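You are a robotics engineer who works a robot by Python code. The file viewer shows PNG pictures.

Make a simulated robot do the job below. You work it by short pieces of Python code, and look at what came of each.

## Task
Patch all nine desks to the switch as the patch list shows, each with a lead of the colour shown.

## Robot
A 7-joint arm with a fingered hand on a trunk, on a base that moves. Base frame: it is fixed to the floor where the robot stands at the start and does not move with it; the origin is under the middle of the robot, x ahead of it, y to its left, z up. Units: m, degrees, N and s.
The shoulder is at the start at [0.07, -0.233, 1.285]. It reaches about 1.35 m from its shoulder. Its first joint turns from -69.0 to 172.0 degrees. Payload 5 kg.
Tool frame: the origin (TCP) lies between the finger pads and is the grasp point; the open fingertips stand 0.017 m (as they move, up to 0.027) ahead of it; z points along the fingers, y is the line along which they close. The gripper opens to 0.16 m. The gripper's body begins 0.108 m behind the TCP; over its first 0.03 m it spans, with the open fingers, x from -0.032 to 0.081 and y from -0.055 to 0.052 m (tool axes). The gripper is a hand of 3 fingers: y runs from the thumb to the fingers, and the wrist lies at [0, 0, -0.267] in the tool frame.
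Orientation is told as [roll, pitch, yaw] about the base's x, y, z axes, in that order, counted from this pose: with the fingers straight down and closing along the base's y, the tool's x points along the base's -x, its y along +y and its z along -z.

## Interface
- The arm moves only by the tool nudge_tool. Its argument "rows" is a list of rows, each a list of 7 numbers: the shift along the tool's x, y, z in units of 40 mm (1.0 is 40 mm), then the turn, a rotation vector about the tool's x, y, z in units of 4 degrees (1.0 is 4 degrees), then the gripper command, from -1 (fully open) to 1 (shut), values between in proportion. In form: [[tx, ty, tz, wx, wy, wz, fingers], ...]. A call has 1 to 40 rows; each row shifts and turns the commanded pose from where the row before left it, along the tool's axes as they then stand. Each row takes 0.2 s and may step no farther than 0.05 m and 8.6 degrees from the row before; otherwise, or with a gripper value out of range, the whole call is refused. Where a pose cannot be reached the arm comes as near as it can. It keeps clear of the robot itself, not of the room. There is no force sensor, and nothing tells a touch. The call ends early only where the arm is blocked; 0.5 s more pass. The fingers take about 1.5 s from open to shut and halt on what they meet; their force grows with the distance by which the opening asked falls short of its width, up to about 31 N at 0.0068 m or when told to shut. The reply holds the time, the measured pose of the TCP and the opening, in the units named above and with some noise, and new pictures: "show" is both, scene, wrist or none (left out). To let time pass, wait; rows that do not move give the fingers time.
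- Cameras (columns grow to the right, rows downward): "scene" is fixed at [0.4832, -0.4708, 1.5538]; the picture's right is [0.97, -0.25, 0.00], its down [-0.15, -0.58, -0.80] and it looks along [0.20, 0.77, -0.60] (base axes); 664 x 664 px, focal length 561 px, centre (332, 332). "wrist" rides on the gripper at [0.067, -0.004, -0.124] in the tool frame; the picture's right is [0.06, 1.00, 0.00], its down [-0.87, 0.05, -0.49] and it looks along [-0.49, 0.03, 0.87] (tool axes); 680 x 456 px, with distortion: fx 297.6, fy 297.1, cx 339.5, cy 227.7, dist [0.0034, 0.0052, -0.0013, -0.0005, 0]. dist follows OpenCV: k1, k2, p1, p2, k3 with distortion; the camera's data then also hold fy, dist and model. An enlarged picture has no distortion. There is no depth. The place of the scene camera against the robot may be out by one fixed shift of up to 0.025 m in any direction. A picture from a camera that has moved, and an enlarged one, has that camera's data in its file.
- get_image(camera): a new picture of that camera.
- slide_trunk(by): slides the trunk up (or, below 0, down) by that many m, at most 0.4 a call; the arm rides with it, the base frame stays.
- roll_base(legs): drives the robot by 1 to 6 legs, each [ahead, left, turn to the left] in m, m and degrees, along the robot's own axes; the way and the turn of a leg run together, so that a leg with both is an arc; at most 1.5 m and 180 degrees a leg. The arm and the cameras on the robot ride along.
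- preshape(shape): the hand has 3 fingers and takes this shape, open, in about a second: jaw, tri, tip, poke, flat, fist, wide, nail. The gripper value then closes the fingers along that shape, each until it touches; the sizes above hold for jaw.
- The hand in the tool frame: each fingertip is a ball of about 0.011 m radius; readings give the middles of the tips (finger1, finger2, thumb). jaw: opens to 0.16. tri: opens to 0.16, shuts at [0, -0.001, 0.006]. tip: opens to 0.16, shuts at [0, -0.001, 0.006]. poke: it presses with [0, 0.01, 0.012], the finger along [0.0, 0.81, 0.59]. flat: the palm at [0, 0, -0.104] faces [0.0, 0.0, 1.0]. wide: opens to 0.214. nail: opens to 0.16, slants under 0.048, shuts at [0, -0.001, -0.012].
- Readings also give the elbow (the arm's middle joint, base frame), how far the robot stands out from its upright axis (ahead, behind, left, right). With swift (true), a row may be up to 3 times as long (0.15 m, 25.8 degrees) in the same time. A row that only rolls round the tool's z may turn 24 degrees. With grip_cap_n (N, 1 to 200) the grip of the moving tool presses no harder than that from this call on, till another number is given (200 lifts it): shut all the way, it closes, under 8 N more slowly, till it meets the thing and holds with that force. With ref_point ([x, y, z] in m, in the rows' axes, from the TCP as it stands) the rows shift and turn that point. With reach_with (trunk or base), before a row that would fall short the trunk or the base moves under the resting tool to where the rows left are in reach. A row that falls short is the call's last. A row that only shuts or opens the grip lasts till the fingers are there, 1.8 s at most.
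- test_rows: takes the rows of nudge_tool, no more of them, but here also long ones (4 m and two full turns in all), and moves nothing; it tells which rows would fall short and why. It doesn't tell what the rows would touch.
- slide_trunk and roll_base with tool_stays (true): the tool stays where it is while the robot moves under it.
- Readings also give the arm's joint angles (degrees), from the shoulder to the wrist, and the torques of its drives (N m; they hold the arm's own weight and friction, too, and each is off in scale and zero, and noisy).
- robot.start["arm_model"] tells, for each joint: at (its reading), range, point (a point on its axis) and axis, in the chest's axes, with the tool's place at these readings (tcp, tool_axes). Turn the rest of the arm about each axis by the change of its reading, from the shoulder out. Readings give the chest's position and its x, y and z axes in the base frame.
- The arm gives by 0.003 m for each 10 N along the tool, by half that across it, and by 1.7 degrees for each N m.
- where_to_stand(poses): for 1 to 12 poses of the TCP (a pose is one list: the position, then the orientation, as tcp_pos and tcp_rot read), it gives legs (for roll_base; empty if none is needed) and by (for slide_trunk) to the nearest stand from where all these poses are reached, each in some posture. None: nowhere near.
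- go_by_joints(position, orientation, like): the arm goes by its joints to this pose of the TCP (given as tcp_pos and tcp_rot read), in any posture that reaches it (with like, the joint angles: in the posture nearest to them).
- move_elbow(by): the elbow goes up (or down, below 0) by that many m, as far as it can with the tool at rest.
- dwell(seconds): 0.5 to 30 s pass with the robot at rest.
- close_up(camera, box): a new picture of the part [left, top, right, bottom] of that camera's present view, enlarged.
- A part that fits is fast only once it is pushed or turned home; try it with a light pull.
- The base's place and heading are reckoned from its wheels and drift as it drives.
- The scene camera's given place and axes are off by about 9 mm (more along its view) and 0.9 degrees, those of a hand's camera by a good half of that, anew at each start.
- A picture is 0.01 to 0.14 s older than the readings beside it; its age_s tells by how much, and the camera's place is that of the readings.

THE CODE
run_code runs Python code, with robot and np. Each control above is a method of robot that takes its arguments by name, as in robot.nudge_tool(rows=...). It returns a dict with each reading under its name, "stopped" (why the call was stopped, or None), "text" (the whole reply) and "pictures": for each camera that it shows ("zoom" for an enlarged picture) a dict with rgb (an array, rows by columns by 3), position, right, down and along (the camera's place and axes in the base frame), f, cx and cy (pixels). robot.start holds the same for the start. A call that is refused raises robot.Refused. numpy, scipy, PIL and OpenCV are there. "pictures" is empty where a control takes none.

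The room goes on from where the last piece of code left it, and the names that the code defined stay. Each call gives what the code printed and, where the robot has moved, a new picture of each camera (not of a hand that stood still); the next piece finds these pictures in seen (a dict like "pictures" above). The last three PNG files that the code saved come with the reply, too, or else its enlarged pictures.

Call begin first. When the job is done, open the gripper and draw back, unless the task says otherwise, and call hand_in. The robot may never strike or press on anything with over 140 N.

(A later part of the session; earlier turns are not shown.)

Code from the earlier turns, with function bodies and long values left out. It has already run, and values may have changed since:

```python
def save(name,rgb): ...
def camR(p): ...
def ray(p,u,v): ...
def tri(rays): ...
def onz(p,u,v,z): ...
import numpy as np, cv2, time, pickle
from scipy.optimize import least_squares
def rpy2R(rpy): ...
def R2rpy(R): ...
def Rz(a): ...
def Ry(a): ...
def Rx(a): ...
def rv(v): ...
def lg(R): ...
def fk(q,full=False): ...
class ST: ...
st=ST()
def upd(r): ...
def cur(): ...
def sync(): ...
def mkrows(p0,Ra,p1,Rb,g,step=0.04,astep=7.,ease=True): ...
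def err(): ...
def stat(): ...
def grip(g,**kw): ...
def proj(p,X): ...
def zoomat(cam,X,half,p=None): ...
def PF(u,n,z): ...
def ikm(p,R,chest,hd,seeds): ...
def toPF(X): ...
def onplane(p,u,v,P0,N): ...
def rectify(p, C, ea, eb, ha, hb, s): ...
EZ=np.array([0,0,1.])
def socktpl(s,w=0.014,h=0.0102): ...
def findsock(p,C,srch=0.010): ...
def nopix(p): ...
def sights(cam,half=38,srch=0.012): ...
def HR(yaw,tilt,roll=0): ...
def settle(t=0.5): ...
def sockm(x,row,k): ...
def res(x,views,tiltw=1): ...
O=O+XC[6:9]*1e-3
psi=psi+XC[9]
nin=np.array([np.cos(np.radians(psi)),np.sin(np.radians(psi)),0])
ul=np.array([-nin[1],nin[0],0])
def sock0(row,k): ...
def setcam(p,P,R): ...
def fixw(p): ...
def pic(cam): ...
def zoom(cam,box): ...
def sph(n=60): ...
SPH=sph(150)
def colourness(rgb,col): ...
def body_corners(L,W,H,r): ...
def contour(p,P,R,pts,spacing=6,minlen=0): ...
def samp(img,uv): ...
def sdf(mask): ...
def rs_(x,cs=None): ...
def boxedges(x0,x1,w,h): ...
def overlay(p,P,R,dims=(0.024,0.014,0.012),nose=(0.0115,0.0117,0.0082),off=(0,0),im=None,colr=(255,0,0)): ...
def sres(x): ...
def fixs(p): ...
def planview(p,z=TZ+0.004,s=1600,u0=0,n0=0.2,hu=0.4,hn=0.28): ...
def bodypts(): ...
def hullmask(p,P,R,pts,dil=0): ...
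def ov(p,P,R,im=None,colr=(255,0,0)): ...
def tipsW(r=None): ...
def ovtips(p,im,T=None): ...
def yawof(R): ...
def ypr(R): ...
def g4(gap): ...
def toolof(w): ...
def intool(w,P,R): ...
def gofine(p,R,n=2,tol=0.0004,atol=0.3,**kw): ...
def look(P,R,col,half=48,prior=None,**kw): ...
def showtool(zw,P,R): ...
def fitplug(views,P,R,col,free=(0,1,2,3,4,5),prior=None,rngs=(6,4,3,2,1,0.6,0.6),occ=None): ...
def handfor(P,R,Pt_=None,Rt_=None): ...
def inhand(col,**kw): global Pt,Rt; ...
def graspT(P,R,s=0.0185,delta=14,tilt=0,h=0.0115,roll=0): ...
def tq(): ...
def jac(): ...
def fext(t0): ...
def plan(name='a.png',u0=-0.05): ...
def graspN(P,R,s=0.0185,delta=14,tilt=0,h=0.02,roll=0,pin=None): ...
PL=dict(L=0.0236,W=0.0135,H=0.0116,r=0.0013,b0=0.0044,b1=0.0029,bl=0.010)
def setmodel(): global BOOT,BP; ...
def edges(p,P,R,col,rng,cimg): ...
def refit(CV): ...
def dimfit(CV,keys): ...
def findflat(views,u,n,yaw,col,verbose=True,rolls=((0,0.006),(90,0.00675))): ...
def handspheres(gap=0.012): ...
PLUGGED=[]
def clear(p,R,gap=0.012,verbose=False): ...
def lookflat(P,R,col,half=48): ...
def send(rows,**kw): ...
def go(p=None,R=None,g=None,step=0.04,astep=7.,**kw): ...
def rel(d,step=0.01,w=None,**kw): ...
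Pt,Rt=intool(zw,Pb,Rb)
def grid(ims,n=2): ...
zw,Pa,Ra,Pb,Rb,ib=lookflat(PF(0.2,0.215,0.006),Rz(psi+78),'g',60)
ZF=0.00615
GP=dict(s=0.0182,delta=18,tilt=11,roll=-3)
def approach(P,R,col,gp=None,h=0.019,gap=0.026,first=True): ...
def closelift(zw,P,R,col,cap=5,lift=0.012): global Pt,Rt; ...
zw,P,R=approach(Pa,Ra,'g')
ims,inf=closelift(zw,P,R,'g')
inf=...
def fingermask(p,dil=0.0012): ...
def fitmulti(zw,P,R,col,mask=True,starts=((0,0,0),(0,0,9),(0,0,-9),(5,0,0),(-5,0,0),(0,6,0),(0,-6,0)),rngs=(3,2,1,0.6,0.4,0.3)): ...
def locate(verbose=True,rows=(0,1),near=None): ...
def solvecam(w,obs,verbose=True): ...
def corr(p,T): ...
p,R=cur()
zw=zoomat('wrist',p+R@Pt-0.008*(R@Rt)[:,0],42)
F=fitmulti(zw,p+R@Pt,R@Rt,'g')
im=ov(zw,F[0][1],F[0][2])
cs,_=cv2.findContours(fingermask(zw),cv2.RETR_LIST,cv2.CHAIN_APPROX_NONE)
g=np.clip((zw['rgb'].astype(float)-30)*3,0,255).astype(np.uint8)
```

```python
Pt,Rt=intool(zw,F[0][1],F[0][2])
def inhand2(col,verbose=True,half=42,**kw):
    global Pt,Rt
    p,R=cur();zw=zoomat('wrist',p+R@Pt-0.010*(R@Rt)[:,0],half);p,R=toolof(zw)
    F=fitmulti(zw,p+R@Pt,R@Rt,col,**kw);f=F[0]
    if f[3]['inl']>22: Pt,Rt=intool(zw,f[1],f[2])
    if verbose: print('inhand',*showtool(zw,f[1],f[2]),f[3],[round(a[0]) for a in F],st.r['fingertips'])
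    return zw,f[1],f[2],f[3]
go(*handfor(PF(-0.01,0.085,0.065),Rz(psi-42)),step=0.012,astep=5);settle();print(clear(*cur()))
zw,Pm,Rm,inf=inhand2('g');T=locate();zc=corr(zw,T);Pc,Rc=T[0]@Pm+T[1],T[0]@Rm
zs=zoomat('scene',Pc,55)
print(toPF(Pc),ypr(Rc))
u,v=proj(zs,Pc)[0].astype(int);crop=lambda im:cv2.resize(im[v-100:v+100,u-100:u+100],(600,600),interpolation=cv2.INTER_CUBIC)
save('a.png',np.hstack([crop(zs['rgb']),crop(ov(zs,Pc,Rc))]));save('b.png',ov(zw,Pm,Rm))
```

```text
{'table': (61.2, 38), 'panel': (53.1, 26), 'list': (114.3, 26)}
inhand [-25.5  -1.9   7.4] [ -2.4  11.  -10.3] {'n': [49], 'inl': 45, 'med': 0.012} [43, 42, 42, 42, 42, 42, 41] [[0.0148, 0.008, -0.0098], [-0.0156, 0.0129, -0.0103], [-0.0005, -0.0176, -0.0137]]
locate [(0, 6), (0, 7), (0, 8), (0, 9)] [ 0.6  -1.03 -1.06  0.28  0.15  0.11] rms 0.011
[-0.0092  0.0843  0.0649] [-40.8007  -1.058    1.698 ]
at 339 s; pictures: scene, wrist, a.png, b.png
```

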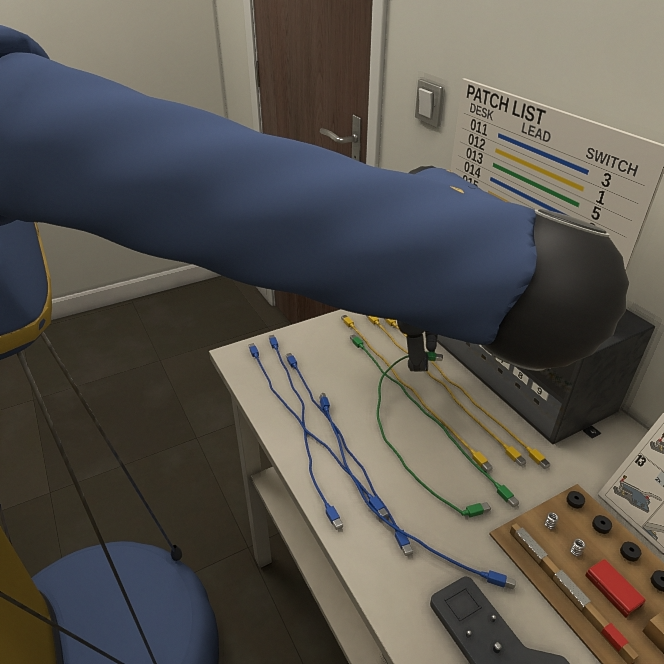

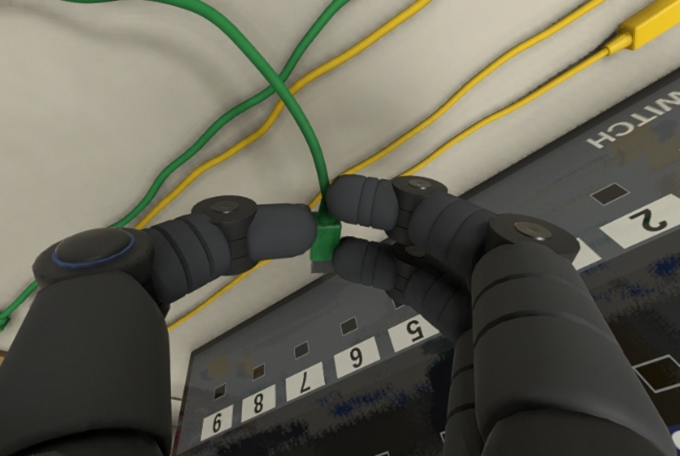

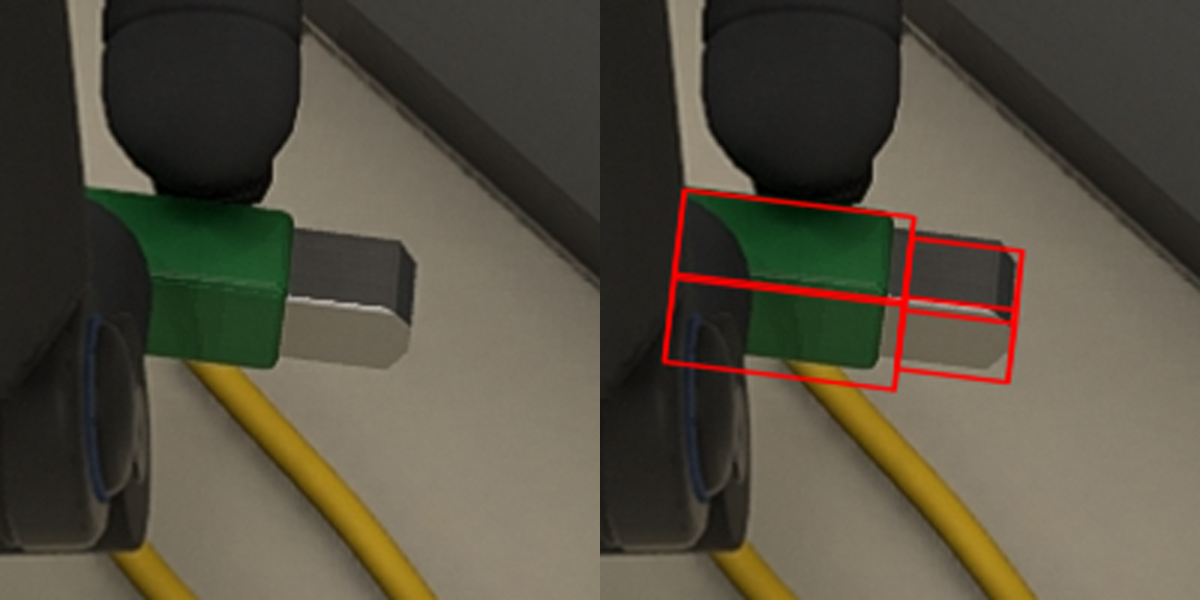

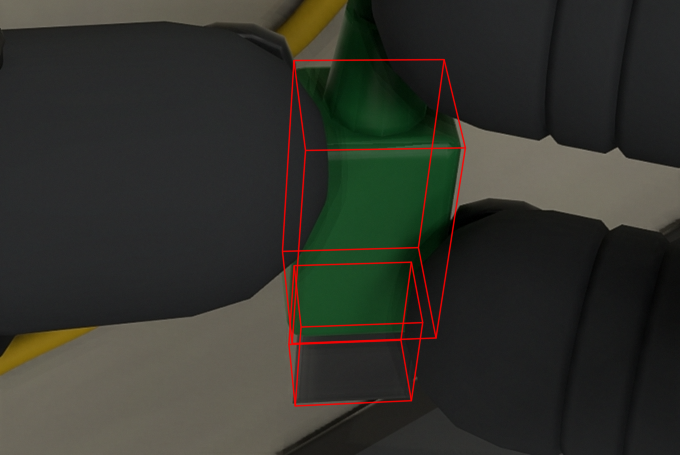

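```python
def fingermask2(p,ptool,Rtool,dil=0.0015):
    T=np.array(st.r['fingertips'])+[0,0.0012,0];m=np.zeros(p['rgb'].shape[:2],np.uint8);gap=(T[1,1]-T[2,1])-0.0225
    S=handspheres(gap)
    for t,rad in zip(T,(0.010,0.010,0.0115)): m|=hullmask(p,ptool,Rtool,np.r_[t+(rad+dil)*SPH,t+[0,0,0.011]+(0.0035+dil)*SPH+[0.004,0,0],t+[0,0,0.011]+(0.0035+dil)*SPH-[0.004,0,0]])
    for s in S:
        if s[3]>0.005 and s[2]>-0.13: m|=hullmask(p,ptool,Rtool,s[:3]+(s[3]+dil)*SPH)
    return m
def stereo(zw,zs,T,P,R,col,rngs=(3,2,1,0.6,0.4,0.4)):
    zc=corr(zw,T);pt,Rt_=toolof(zc)
    return fitplug([zc,zs],P,R,col,occ=[fingermask(zw),fingermask2(zs,pt,Rt_)],rngs=rngs,prior=[15,15,15,25,25,25])
base=dict(PL)
for k_ in(0.975,0.985,0.995,1.0,1.01):
    for k in PL: PL[k]=base[k]*k_
    setmodel();Ps,Rs,inf=stereo(zw,zs,T,Pc,Rc,'g');Pn,Rn,i2=fitplug([zc],Ps,Rs,'g',occ=[fingermask(zw)],rngs=(1,0.6,0.4))
    print(k_,(toPF(Ps)*1e3).round(1),ypr(Rs).round(1),inf,'mono',(toPF(Pn)*1e3).round(1),ypr(Rn).round(1))
for k in PL: PL[k]=base[k]*0.99
setmodel();Ps,Rs,inf=stereo(zw,zs,T,Pc,Rc,'g');print(PL,showtool(zc,Ps,Rs))
save('a.png',np.hstack([crop(zs['rgb']*(1-fingermask2(zs,*toolof(zc)))[...,None]),crop(ov(zs,Ps,Rs))]));save('b.png',ov(zc,Ps,Rs));print(st.r['elbow'],toPF(st.r['elbow']))
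```

```text
0.975 [-8.2 86.1 66.7] [-40.8  -1.1   1. ] {'n': [47, 42], 'inl': 74, 'med': 0.049} mono [-7.8 86.7 67.4] [-40.9  -1.4   1.4]
0.985 [-8.3 86.2 66.6] [-41.2  -0.8   1. ] {'n': [48, 43], 'inl': 86, 'med': 0.028} mono [-8.3 85.8 66.4] [-40.8  -1.1   1.4]
0.995 [-8.3 86.2 66.6] [-40.9  -0.8   1.4] {'n': [48, 43], 'inl': 85, 'med': 0.028} mono [-8.8 84.9 65.4] [-40.8  -0.9   1.5]
1.0 [-8.2 86.2 66.6] [-40.7  -0.8   1.5] {'n': [47, 43], 'inl': 78, 'med': 0.047} mono [-9.1 84.4 65. ] [-40.8  -0.8   1.6]
1.01 [-8.1 86.1 66.6] [-40.3  -0.9   2. ] {'n': [41, 41], 'inl': 72, 'med': 0.069} mono [-9.6 83.5 64. ] [-40.8  -0.6   1.7]
{'L': np.float64(0.023766507398113798), 'W': 0.013565474999999997, 'H': np.float64(0.012162146046325607), 'r': np.float64(0.001530910018841278), 'b0': np.float64(0.004437158933070261), 'b1': np.float64(0.0030789366948773492), 'bl': 0.010048499999999998} (array([-23.9,  -2.1,   5.2]), array([ -2.8,  11.2, -10.8]))
[0.7175, -0.1585, 1.3208] [-0.3889  0.3446  0.5209]
at 339 s; pictures: a.png, b.png
```

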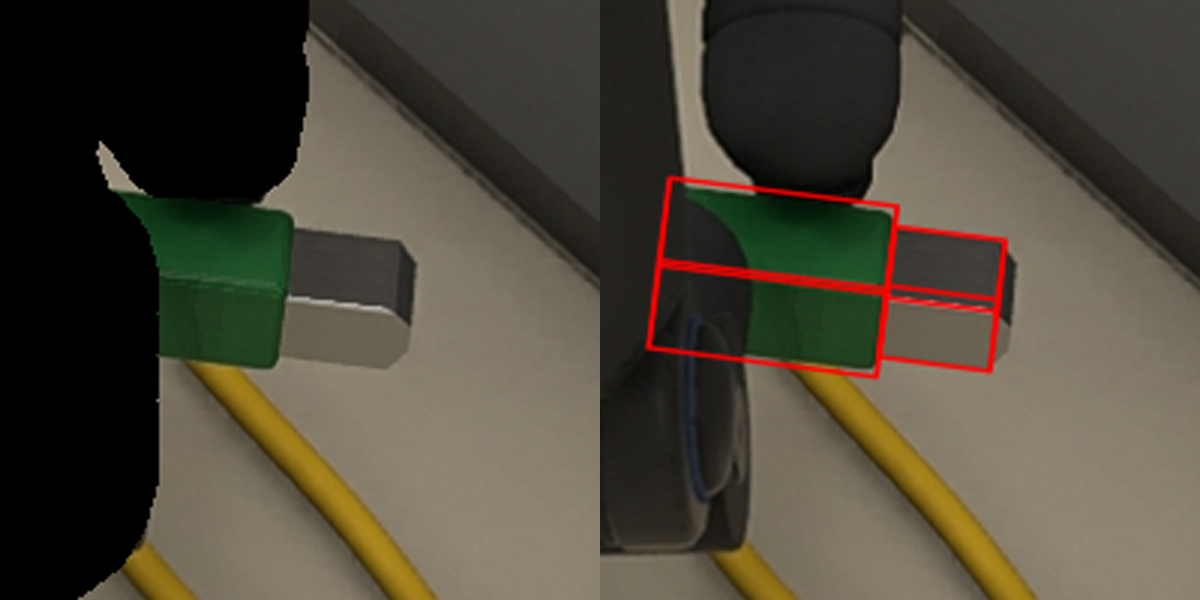

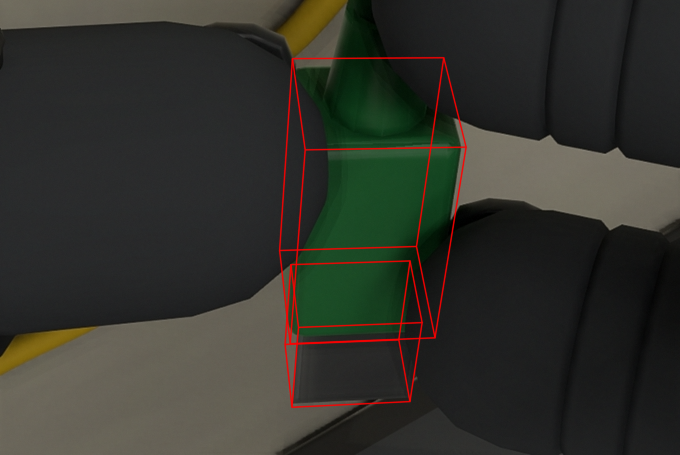

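```python
for k in PL: PL[k]=base[k]*0.986
setmodel();Pt,Rt=intool(zc,Ps,Rs);DEP=np.linalg.norm(Ps-zc['position'])
def measure(col,verbose=True,usedep=True):
    global Pt,Rt
    p,R=cur();zw=zoomat('wrist',p+R@Pt-0.008*(R@Rt)[:,0],42);p,R=toolof(zw)
    P,Rr,inf=fitplug([zw],p+R@Pt,R@Rt,col,occ=[fingermask(zw)],rngs=(2,1,0.6,0.4,0.3),prior=[3,3,3,8,8,8])
    if inf['inl']<0.7*inf['n'][0] or inf['inl']<22:
        f=fitmulti(zw,p+R@Pt,R@Rt,col)[0];P,Rr,inf=f[1:]
    if inf['inl']>=20: Pt,Rt=intool(zw,P,Rr)
    T=locate(verbose=False);Pc,Rc=T[0]@P+T[1],T[0]@Rr
    if verbose: print('tool',*showtool(zw,P,Rr),'| PF',(toPF(Pc)*1e3).round(1),ypr(Rc).round(1),'inl',inf['inl'],inf['n'],'ns',T[2],'d %.1f'%(np.linalg.norm(P-zw['position'])*1e3))
    return corr(zw,T),Pc,Rc,inf
def drawsock(p,im,row,k):
    C=sock0(row,k);q=proj(p,np.array([C+ul*a+EZ*b for a,b in((-.007,-.0051),(.007,-.0051),(.007,.0051),(-.007,.0051))]))
    cv2.polylines(im,[np.round(q*16).astype(np.int32)],True,(0,255,255),1,cv2.LINE_AA,4);return im
def bright(im,g=2.0): return np.clip(im.astype(float)*g-15,0,255).astype(np.uint8)
def shot(z,P,R,row,k):
    q=dict(z);q['rgb']=bright(z['rgb']);return drawsock(z,ov(q,P,R),row,k)
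def correct(Pc,Rc,Pg,Rg,gain=1.0,step=0.003):
    dR=Rg@Rc.T;p,R=cur();pn=Pg+dR@(p-Pc);rel((pn-p)*gain,step=step,w=np.degrees(lg(dR))*gain);settle()
print(DEP)
go(*handfor(PF(0,0.05,0.06),Rz(psi)),step=0.012,astep=5)
go(*handfor(PF(0,0.022,0.06),Rz(psi)),step=0.006,astep=5);settle()
Pg=sock0(0,5)-nin*0.018
for i in range(4):
    z,Pc,Rc,inf=measure('g');e=(toPF(Pc)-toPF(Pg))*1e3
    if abs(e[0])<0.4 and abs(e[2])<0.4 and abs(e[1])<1.5 and np.abs(ypr(Rc)).max()<1.2: break
    if i<3: correct(Pc,Rc,Pg,Rz(psi))
save('a.png',np.hstack([shot(z,Pc,Rc,0,5),bright(z['rgb'])]));save('b.png',zoomat('scene',Pc,55)['rgb']);print(clear(*handfor(sock0(0,5),Rz(psi)),0.005))
```

```text
0.15499183015422374
tool [-23.5  -2.3   4.8] [ -3.4  12.5 -11.7] | PF [ 0.8 24.4 61.8] [-0.6  1.3 -0.8] inl 42 [42] ns 2 d 154.5
tool [-23.3  -2.4   4.6] [ -3.4  13.2 -12. ] | PF [-0.2 18.  60.3] [ 0.1  0.8 -0.1] inl 43 [44] ns 2 d 154.2
{'table': (55.8, 38), 'panel': (2.4, 17), 'list': (52.6, 60)}
at 346 s; pictures: scene, wrist, a.png, b.png
```

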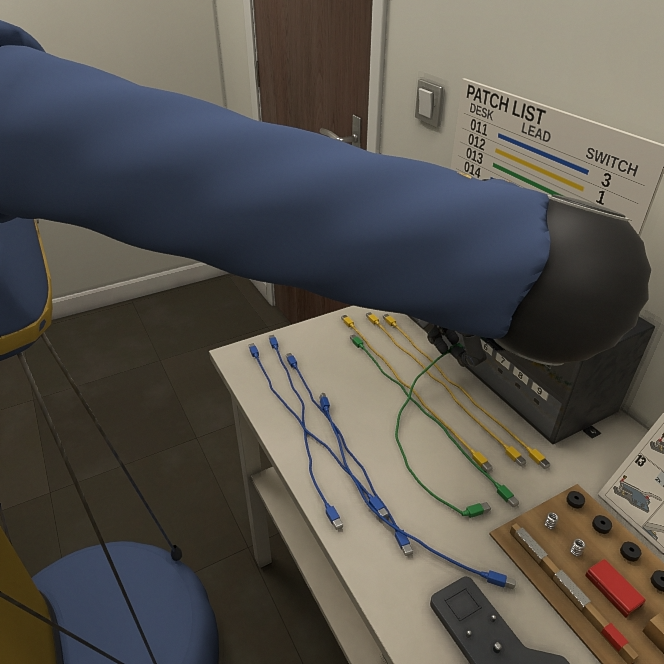

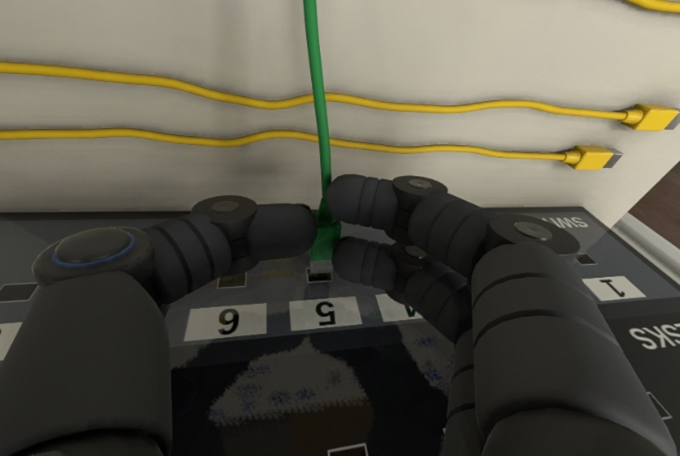

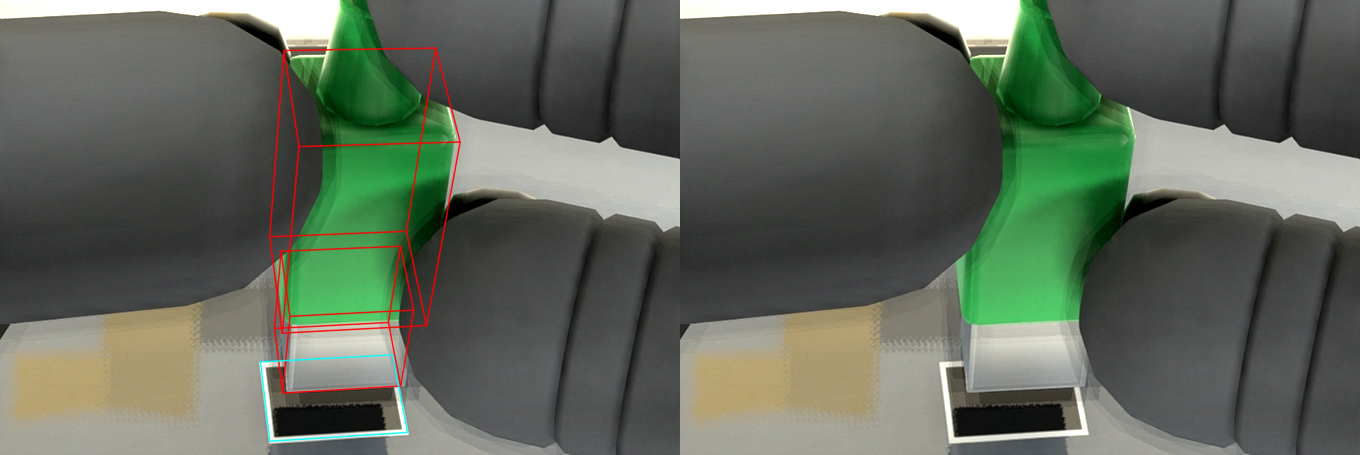

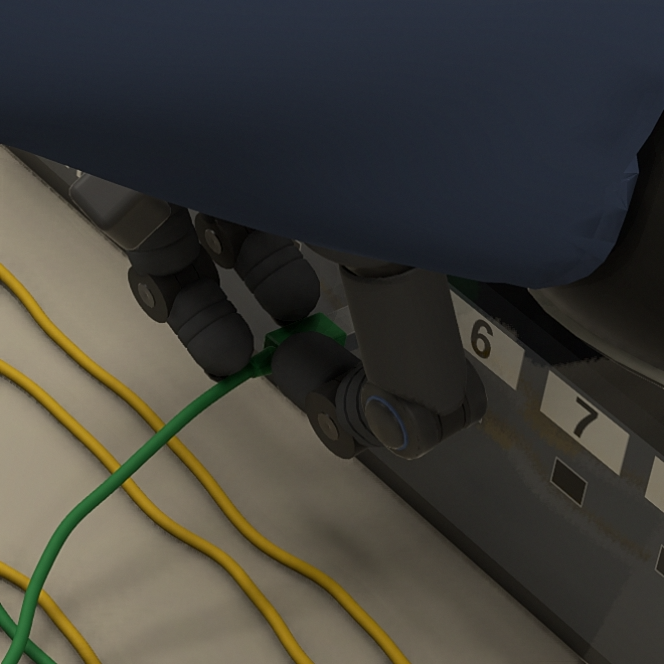

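```python
t0=tq();ims=[];tot=0
for i in range(4):
    e=toPF(Pc)-toPF(sock0(0,5));lat=-(e[0]*ul+e[2]*EZ)*0.6
    rel(nin*0.003+lat,step=0.0015);settle();tot+=3
    print(tot,'F',(Rz(-psi)@fext(t0)).round(1),end=' ');z,Pc,Rc,inf=measure('g');ims.append(shot(z,Pc,Rc,0,5))
    if toPF(Pc)[1]*1e3>18-tot+3: break
save('a.png',grid(ims));save('b.png',zoomat('scene',Pc,55)['rgb'])
```

```text
3 F [-1.  -0.8  1.3] tool [-23.2  -2.4   4.6] [ -3.4  13.5 -12.1] | PF [-0.5 16.1 60.2] [ 0.3  1.  -0.2] inl 43 [44] ns 2 d 154.1
6 F [-0.8 -0.4  1. ] tool [-23.2  -2.4   4.5] [ -3.4  13.4 -11.7] | PF [ 1.3 13.  60. ] [0.3 1.  0.2] inl 42 [43] ns 0 d 154.0
9 F [-3.3 -0.  -0.2] tool [-23.   -2.1   4.5] [ -2.9  13.6 -11.5] | PF [-0.1 11.5 60.6] [0.7 1.1 0.2] inl 35 [35] ns 0 d 153.9
12 F [-4.7  0.6  0.1] tool [-22.4  -2.    4.2] [ -2.7  14.3 -12. ] | PF [-0.3  7.6 60.9] [ 1.2  1.6 -0.2] inl 36 [38] ns 0 d 153.4
at 352 s; pictures: scene, wrist, a.png, b.png
```

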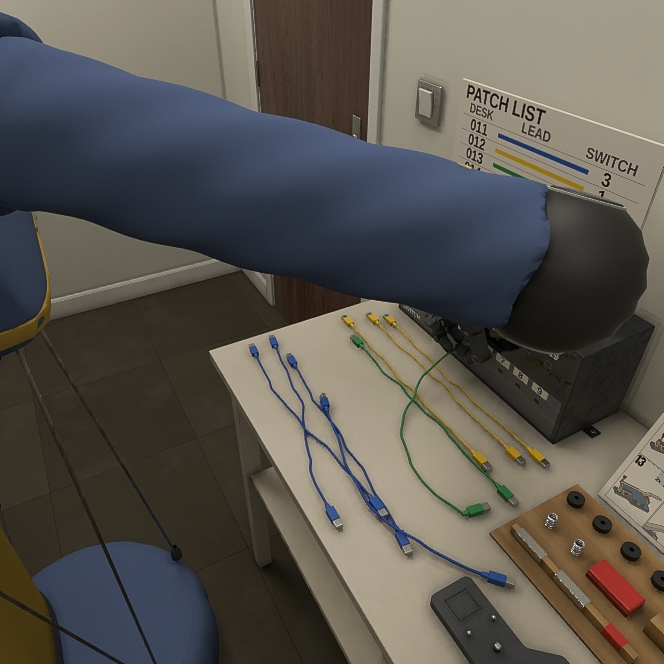

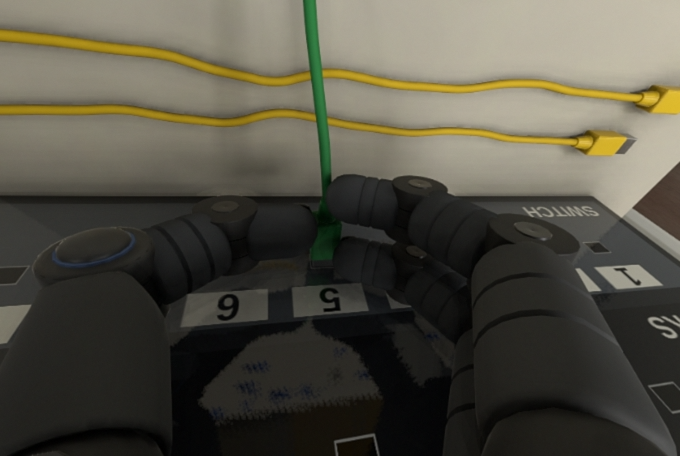

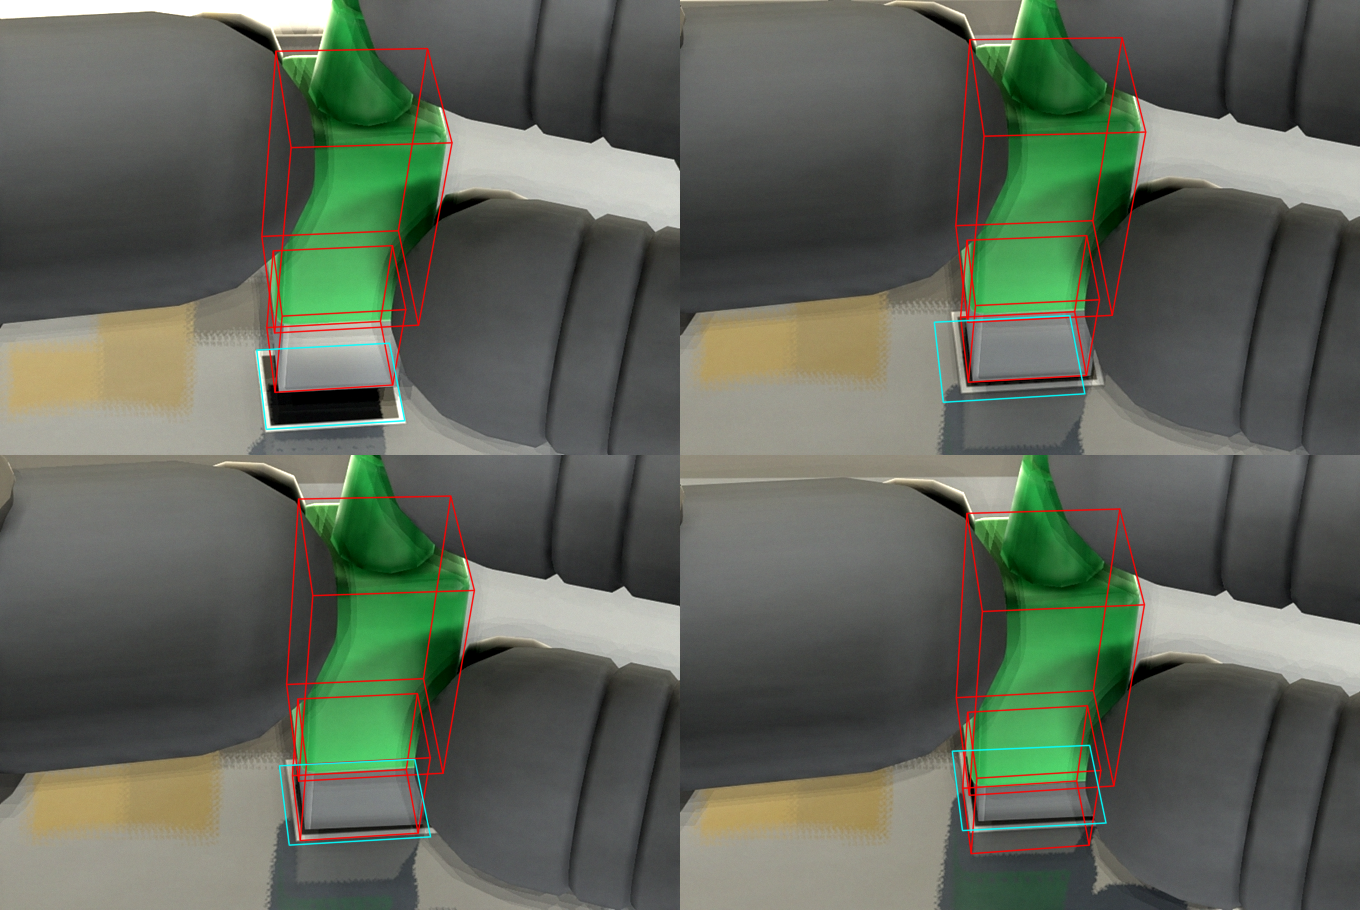

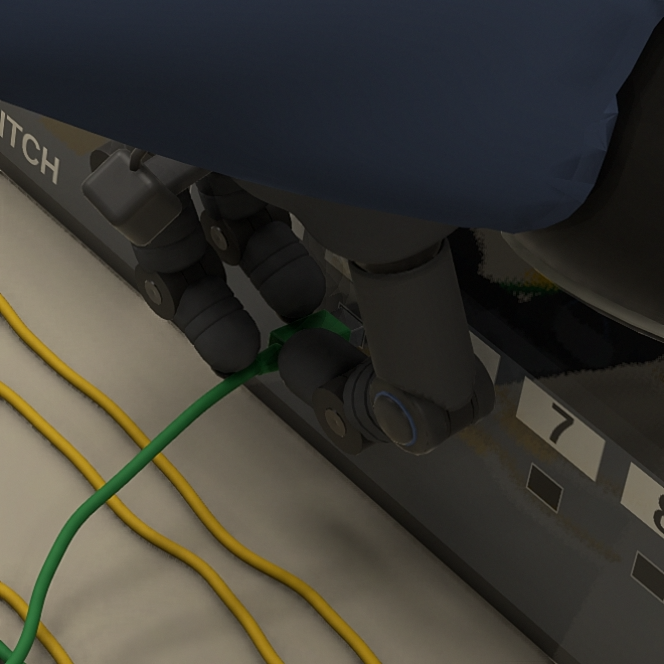

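```python
ims=[]
for i in range(4):
    rel(nin*0.0025,step=0.0015);settle();tot+=2.5
    print(tot,'F',(Rz(-psi)@fext(t0)).round(1),end=' ');z,Pc,Rc,inf=measure('g');ims.append(bright(z['rgb']))
    if Pt[0]>-0.0205: break
save('a.png',grid(ims));save('b.png',zoomat('scene',Pc,55)['rgb'])
```

```text
14.5 F [-5.   0.9 -0.5] tool [-22.1  -1.9   3.8] [ -2.4  14.  -12.1] | PF [-1.4  6.7 59.4] [ 1.4  1.3 -0.4] inl 37 [37] ns 0 d 152.8
17.0 F [-6.1 -0.2 -0.6] tool [-20.8  -1.7   4.3] [ -1.4  11.3 -11.5] | PF [-0.8  5.6 59. ] [ 1.7 -1.6 -0. ] inl 35 [36] ns 0 d 152.5
19.5 F [-6.1 -0.1  0.1] tool [-19.7  -1.7   4.3] [ -1.3   9.1 -12. ] | PF [ 1.6  4.7 58.1] [ 1.4 -3.6 -0.4] inl 36 [36] ns 0 d 151.8
at 355 s; pictures: scene, wrist, a.png, b.png
```

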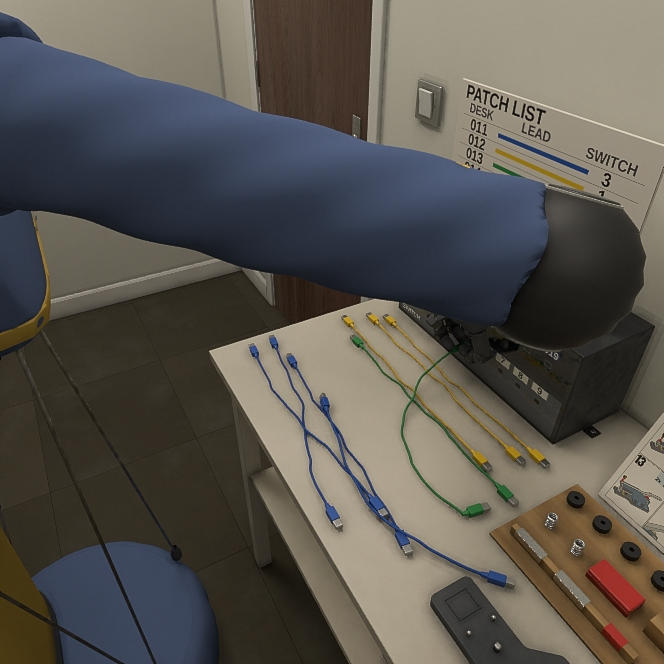

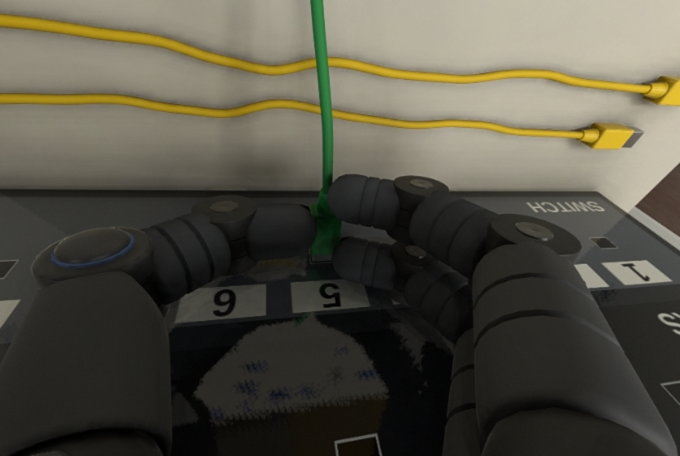

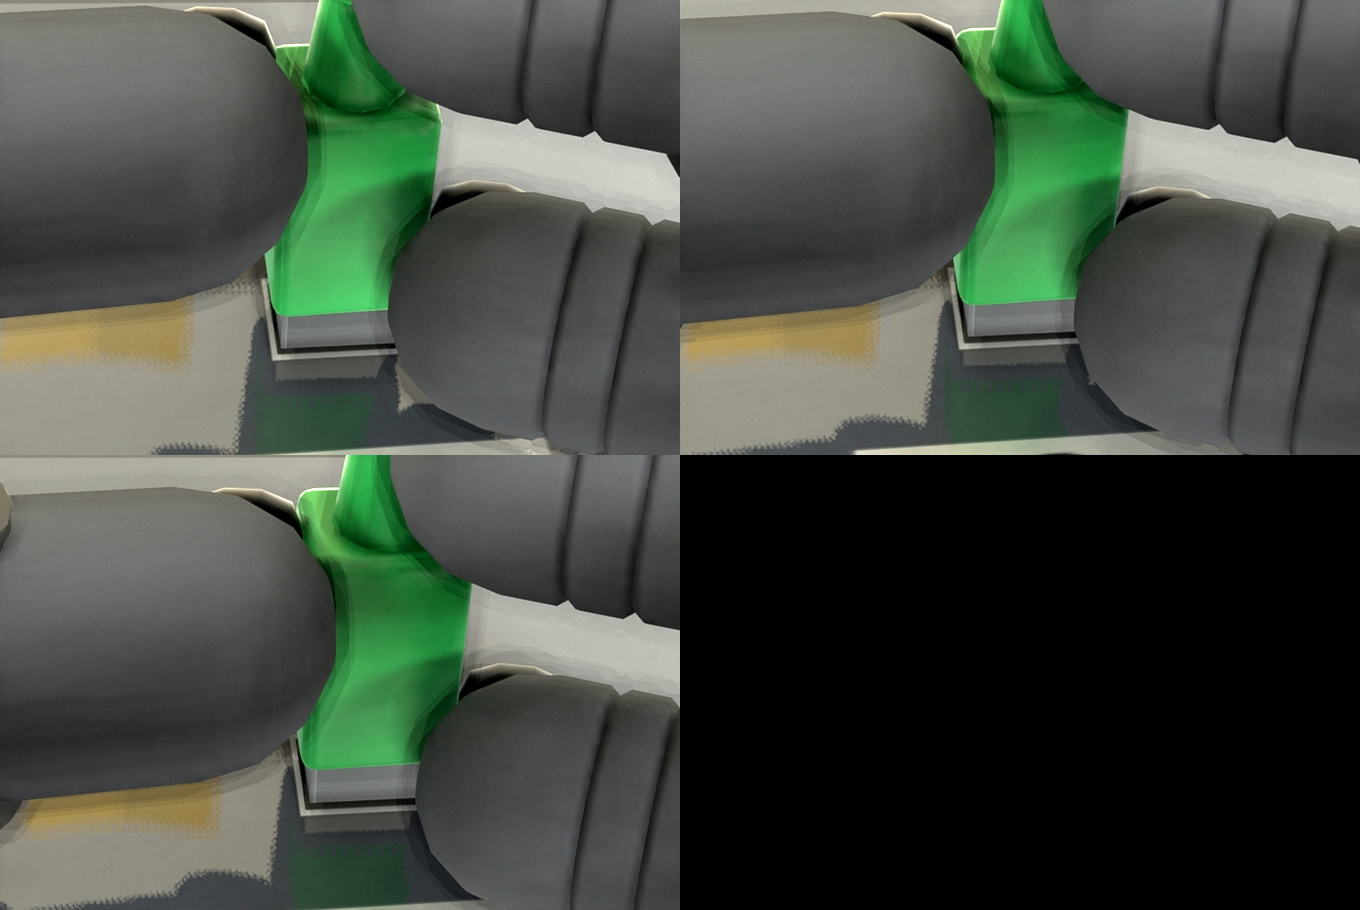

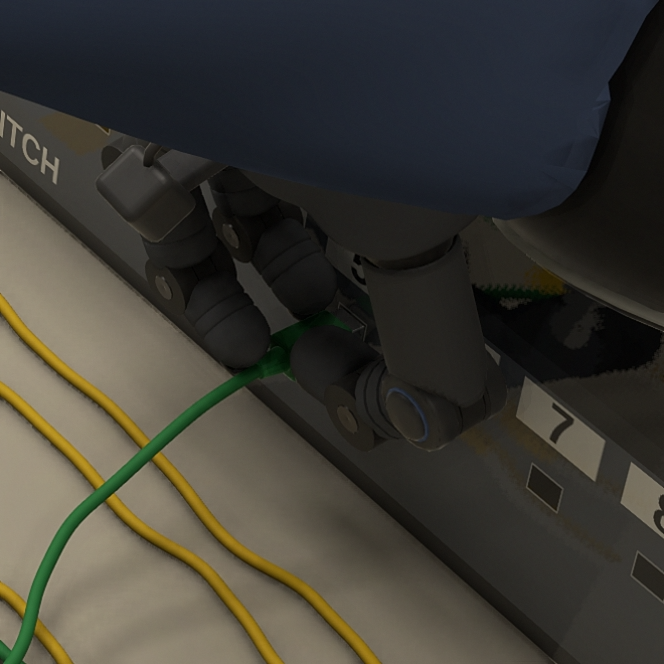

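```python
rel(-nin*0.001);grip(g4(0.018));settle();print(st.r['fingertips'])
rel(-nin*0.012+EZ*0.002,step=0.004);settle()
r=upd(robot.move_elbow(by=0.1));print(r['elbow'],r['stopped'])
zw=zoomat('wrist',sock0(0,5)-nin*0.012,45);P0=sock0(0,5)-nin*0.006
T=locate();zs=zoomat('scene',P0,55)
Ps,Rs,inf=stereo(zw,zs,T,P0,Rz(psi),'g');print(toPF(Ps)*1e3,ypr(Rs),inf)
zc=corr(zw,T);save('a.png',np.hstack([shot(zc,Ps,Rs,0,5),bright(zw['rgb'])]));save('b.png',np.hstack([bright(zs['rgb']),shot(zs,Ps,Rs,0,5)]))
```

```text
[[0.0147, 0.02, -0.0123], [-0.0151, 0.021, -0.0121], [-0.0002, -0.0215, -0.0125]]
[0.7424, -0.135, 1.4325] None
locate [(0, 6)] [ 0.21 -0.72  0.17 -0.   -0.01 -0.02] rms 0.001
[-0.1482  5.0022 59.511 ] [ 0.8124 -3.7127 -3.6291] {'n': [108, 36], 'inl': 135, 'med': 0.046}
at 360 s; pictures: scene, wrist, a.png, b.png
```

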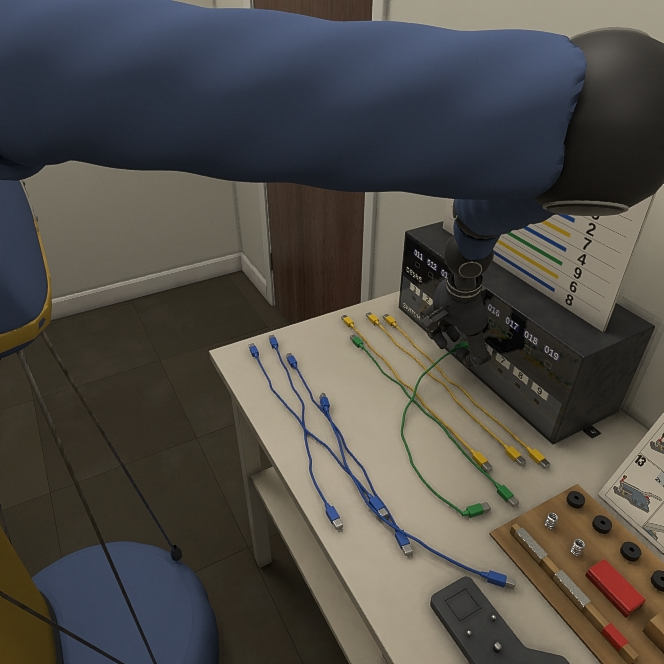

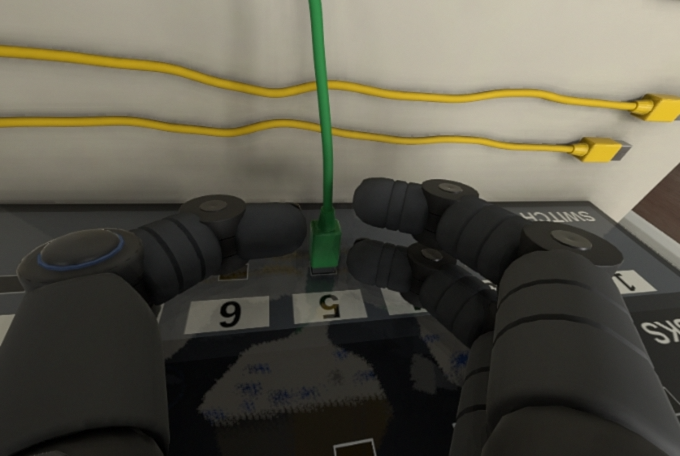

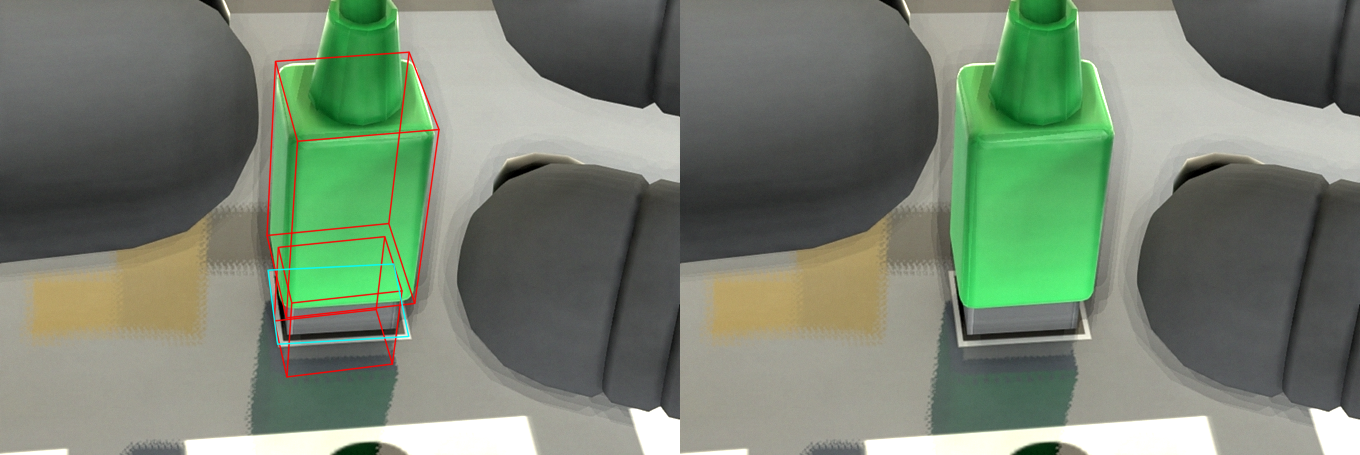

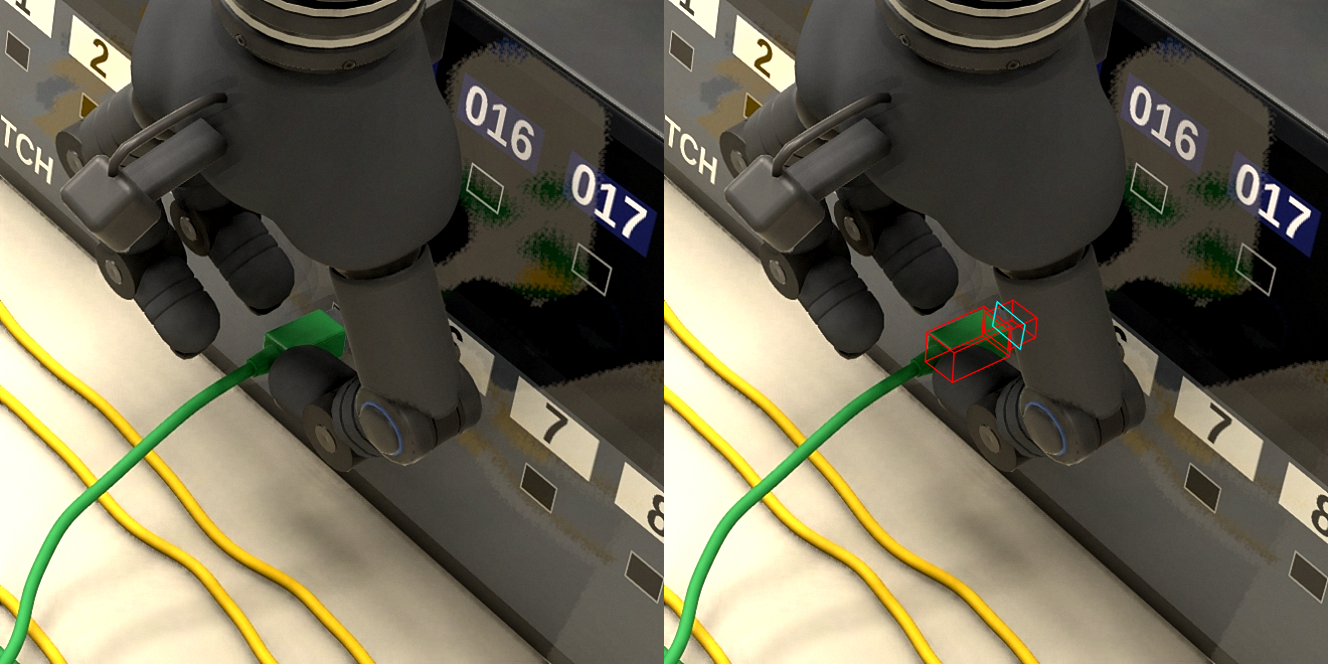

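```python
grip(g4(0.03));rel(EZ*0.03-nin*0.01,step=0.01);go(PF(0.05,0.2,0.24),HR(0,10));settle()
SREF=8000;REF={}
zsx={k:zoomat('scene',sock0(0,k)+EZ*0.05,55) for k in(1,2,3,4,5,6,7,8,9)}
LZ=0.0215
for k in range(1,10):
    for row in(0,1):
        C=sock0(row,k)+EZ*LZ;REF[row,k]=rectify(zsx[k],C,-ul,-EZ,0.021,0.0135,SREF)[0]
save('a.png',np.vstack([np.hstack([cv2.resize(REF[row,k],None,fx=.45,fy=.45) for k in range(1,10)]) for row in(1,0)]))
zs=zoomat('scene',sock0(0,5),55);P,R,inf=fitplug([zs],Ps,Rs,'g',prior=[.3,.3,.3,5,5,5]);print(toPF(P),ypr(R),inf)
u,v=proj(zs,Ps)[0].astype(int);save('b.png',np.hstack([crop(bright(zs['rgb'])),crop(shot(zs,P,R,0,5))]))
```

```text
[-0.0002  0.005   0.0595] [ 0.6599 -3.1947 -3.0614] {'n': [69], 'inl': 48, 'med': 0.09}
at 365 s; pictures: scene, wrist, a.png, b.png
```

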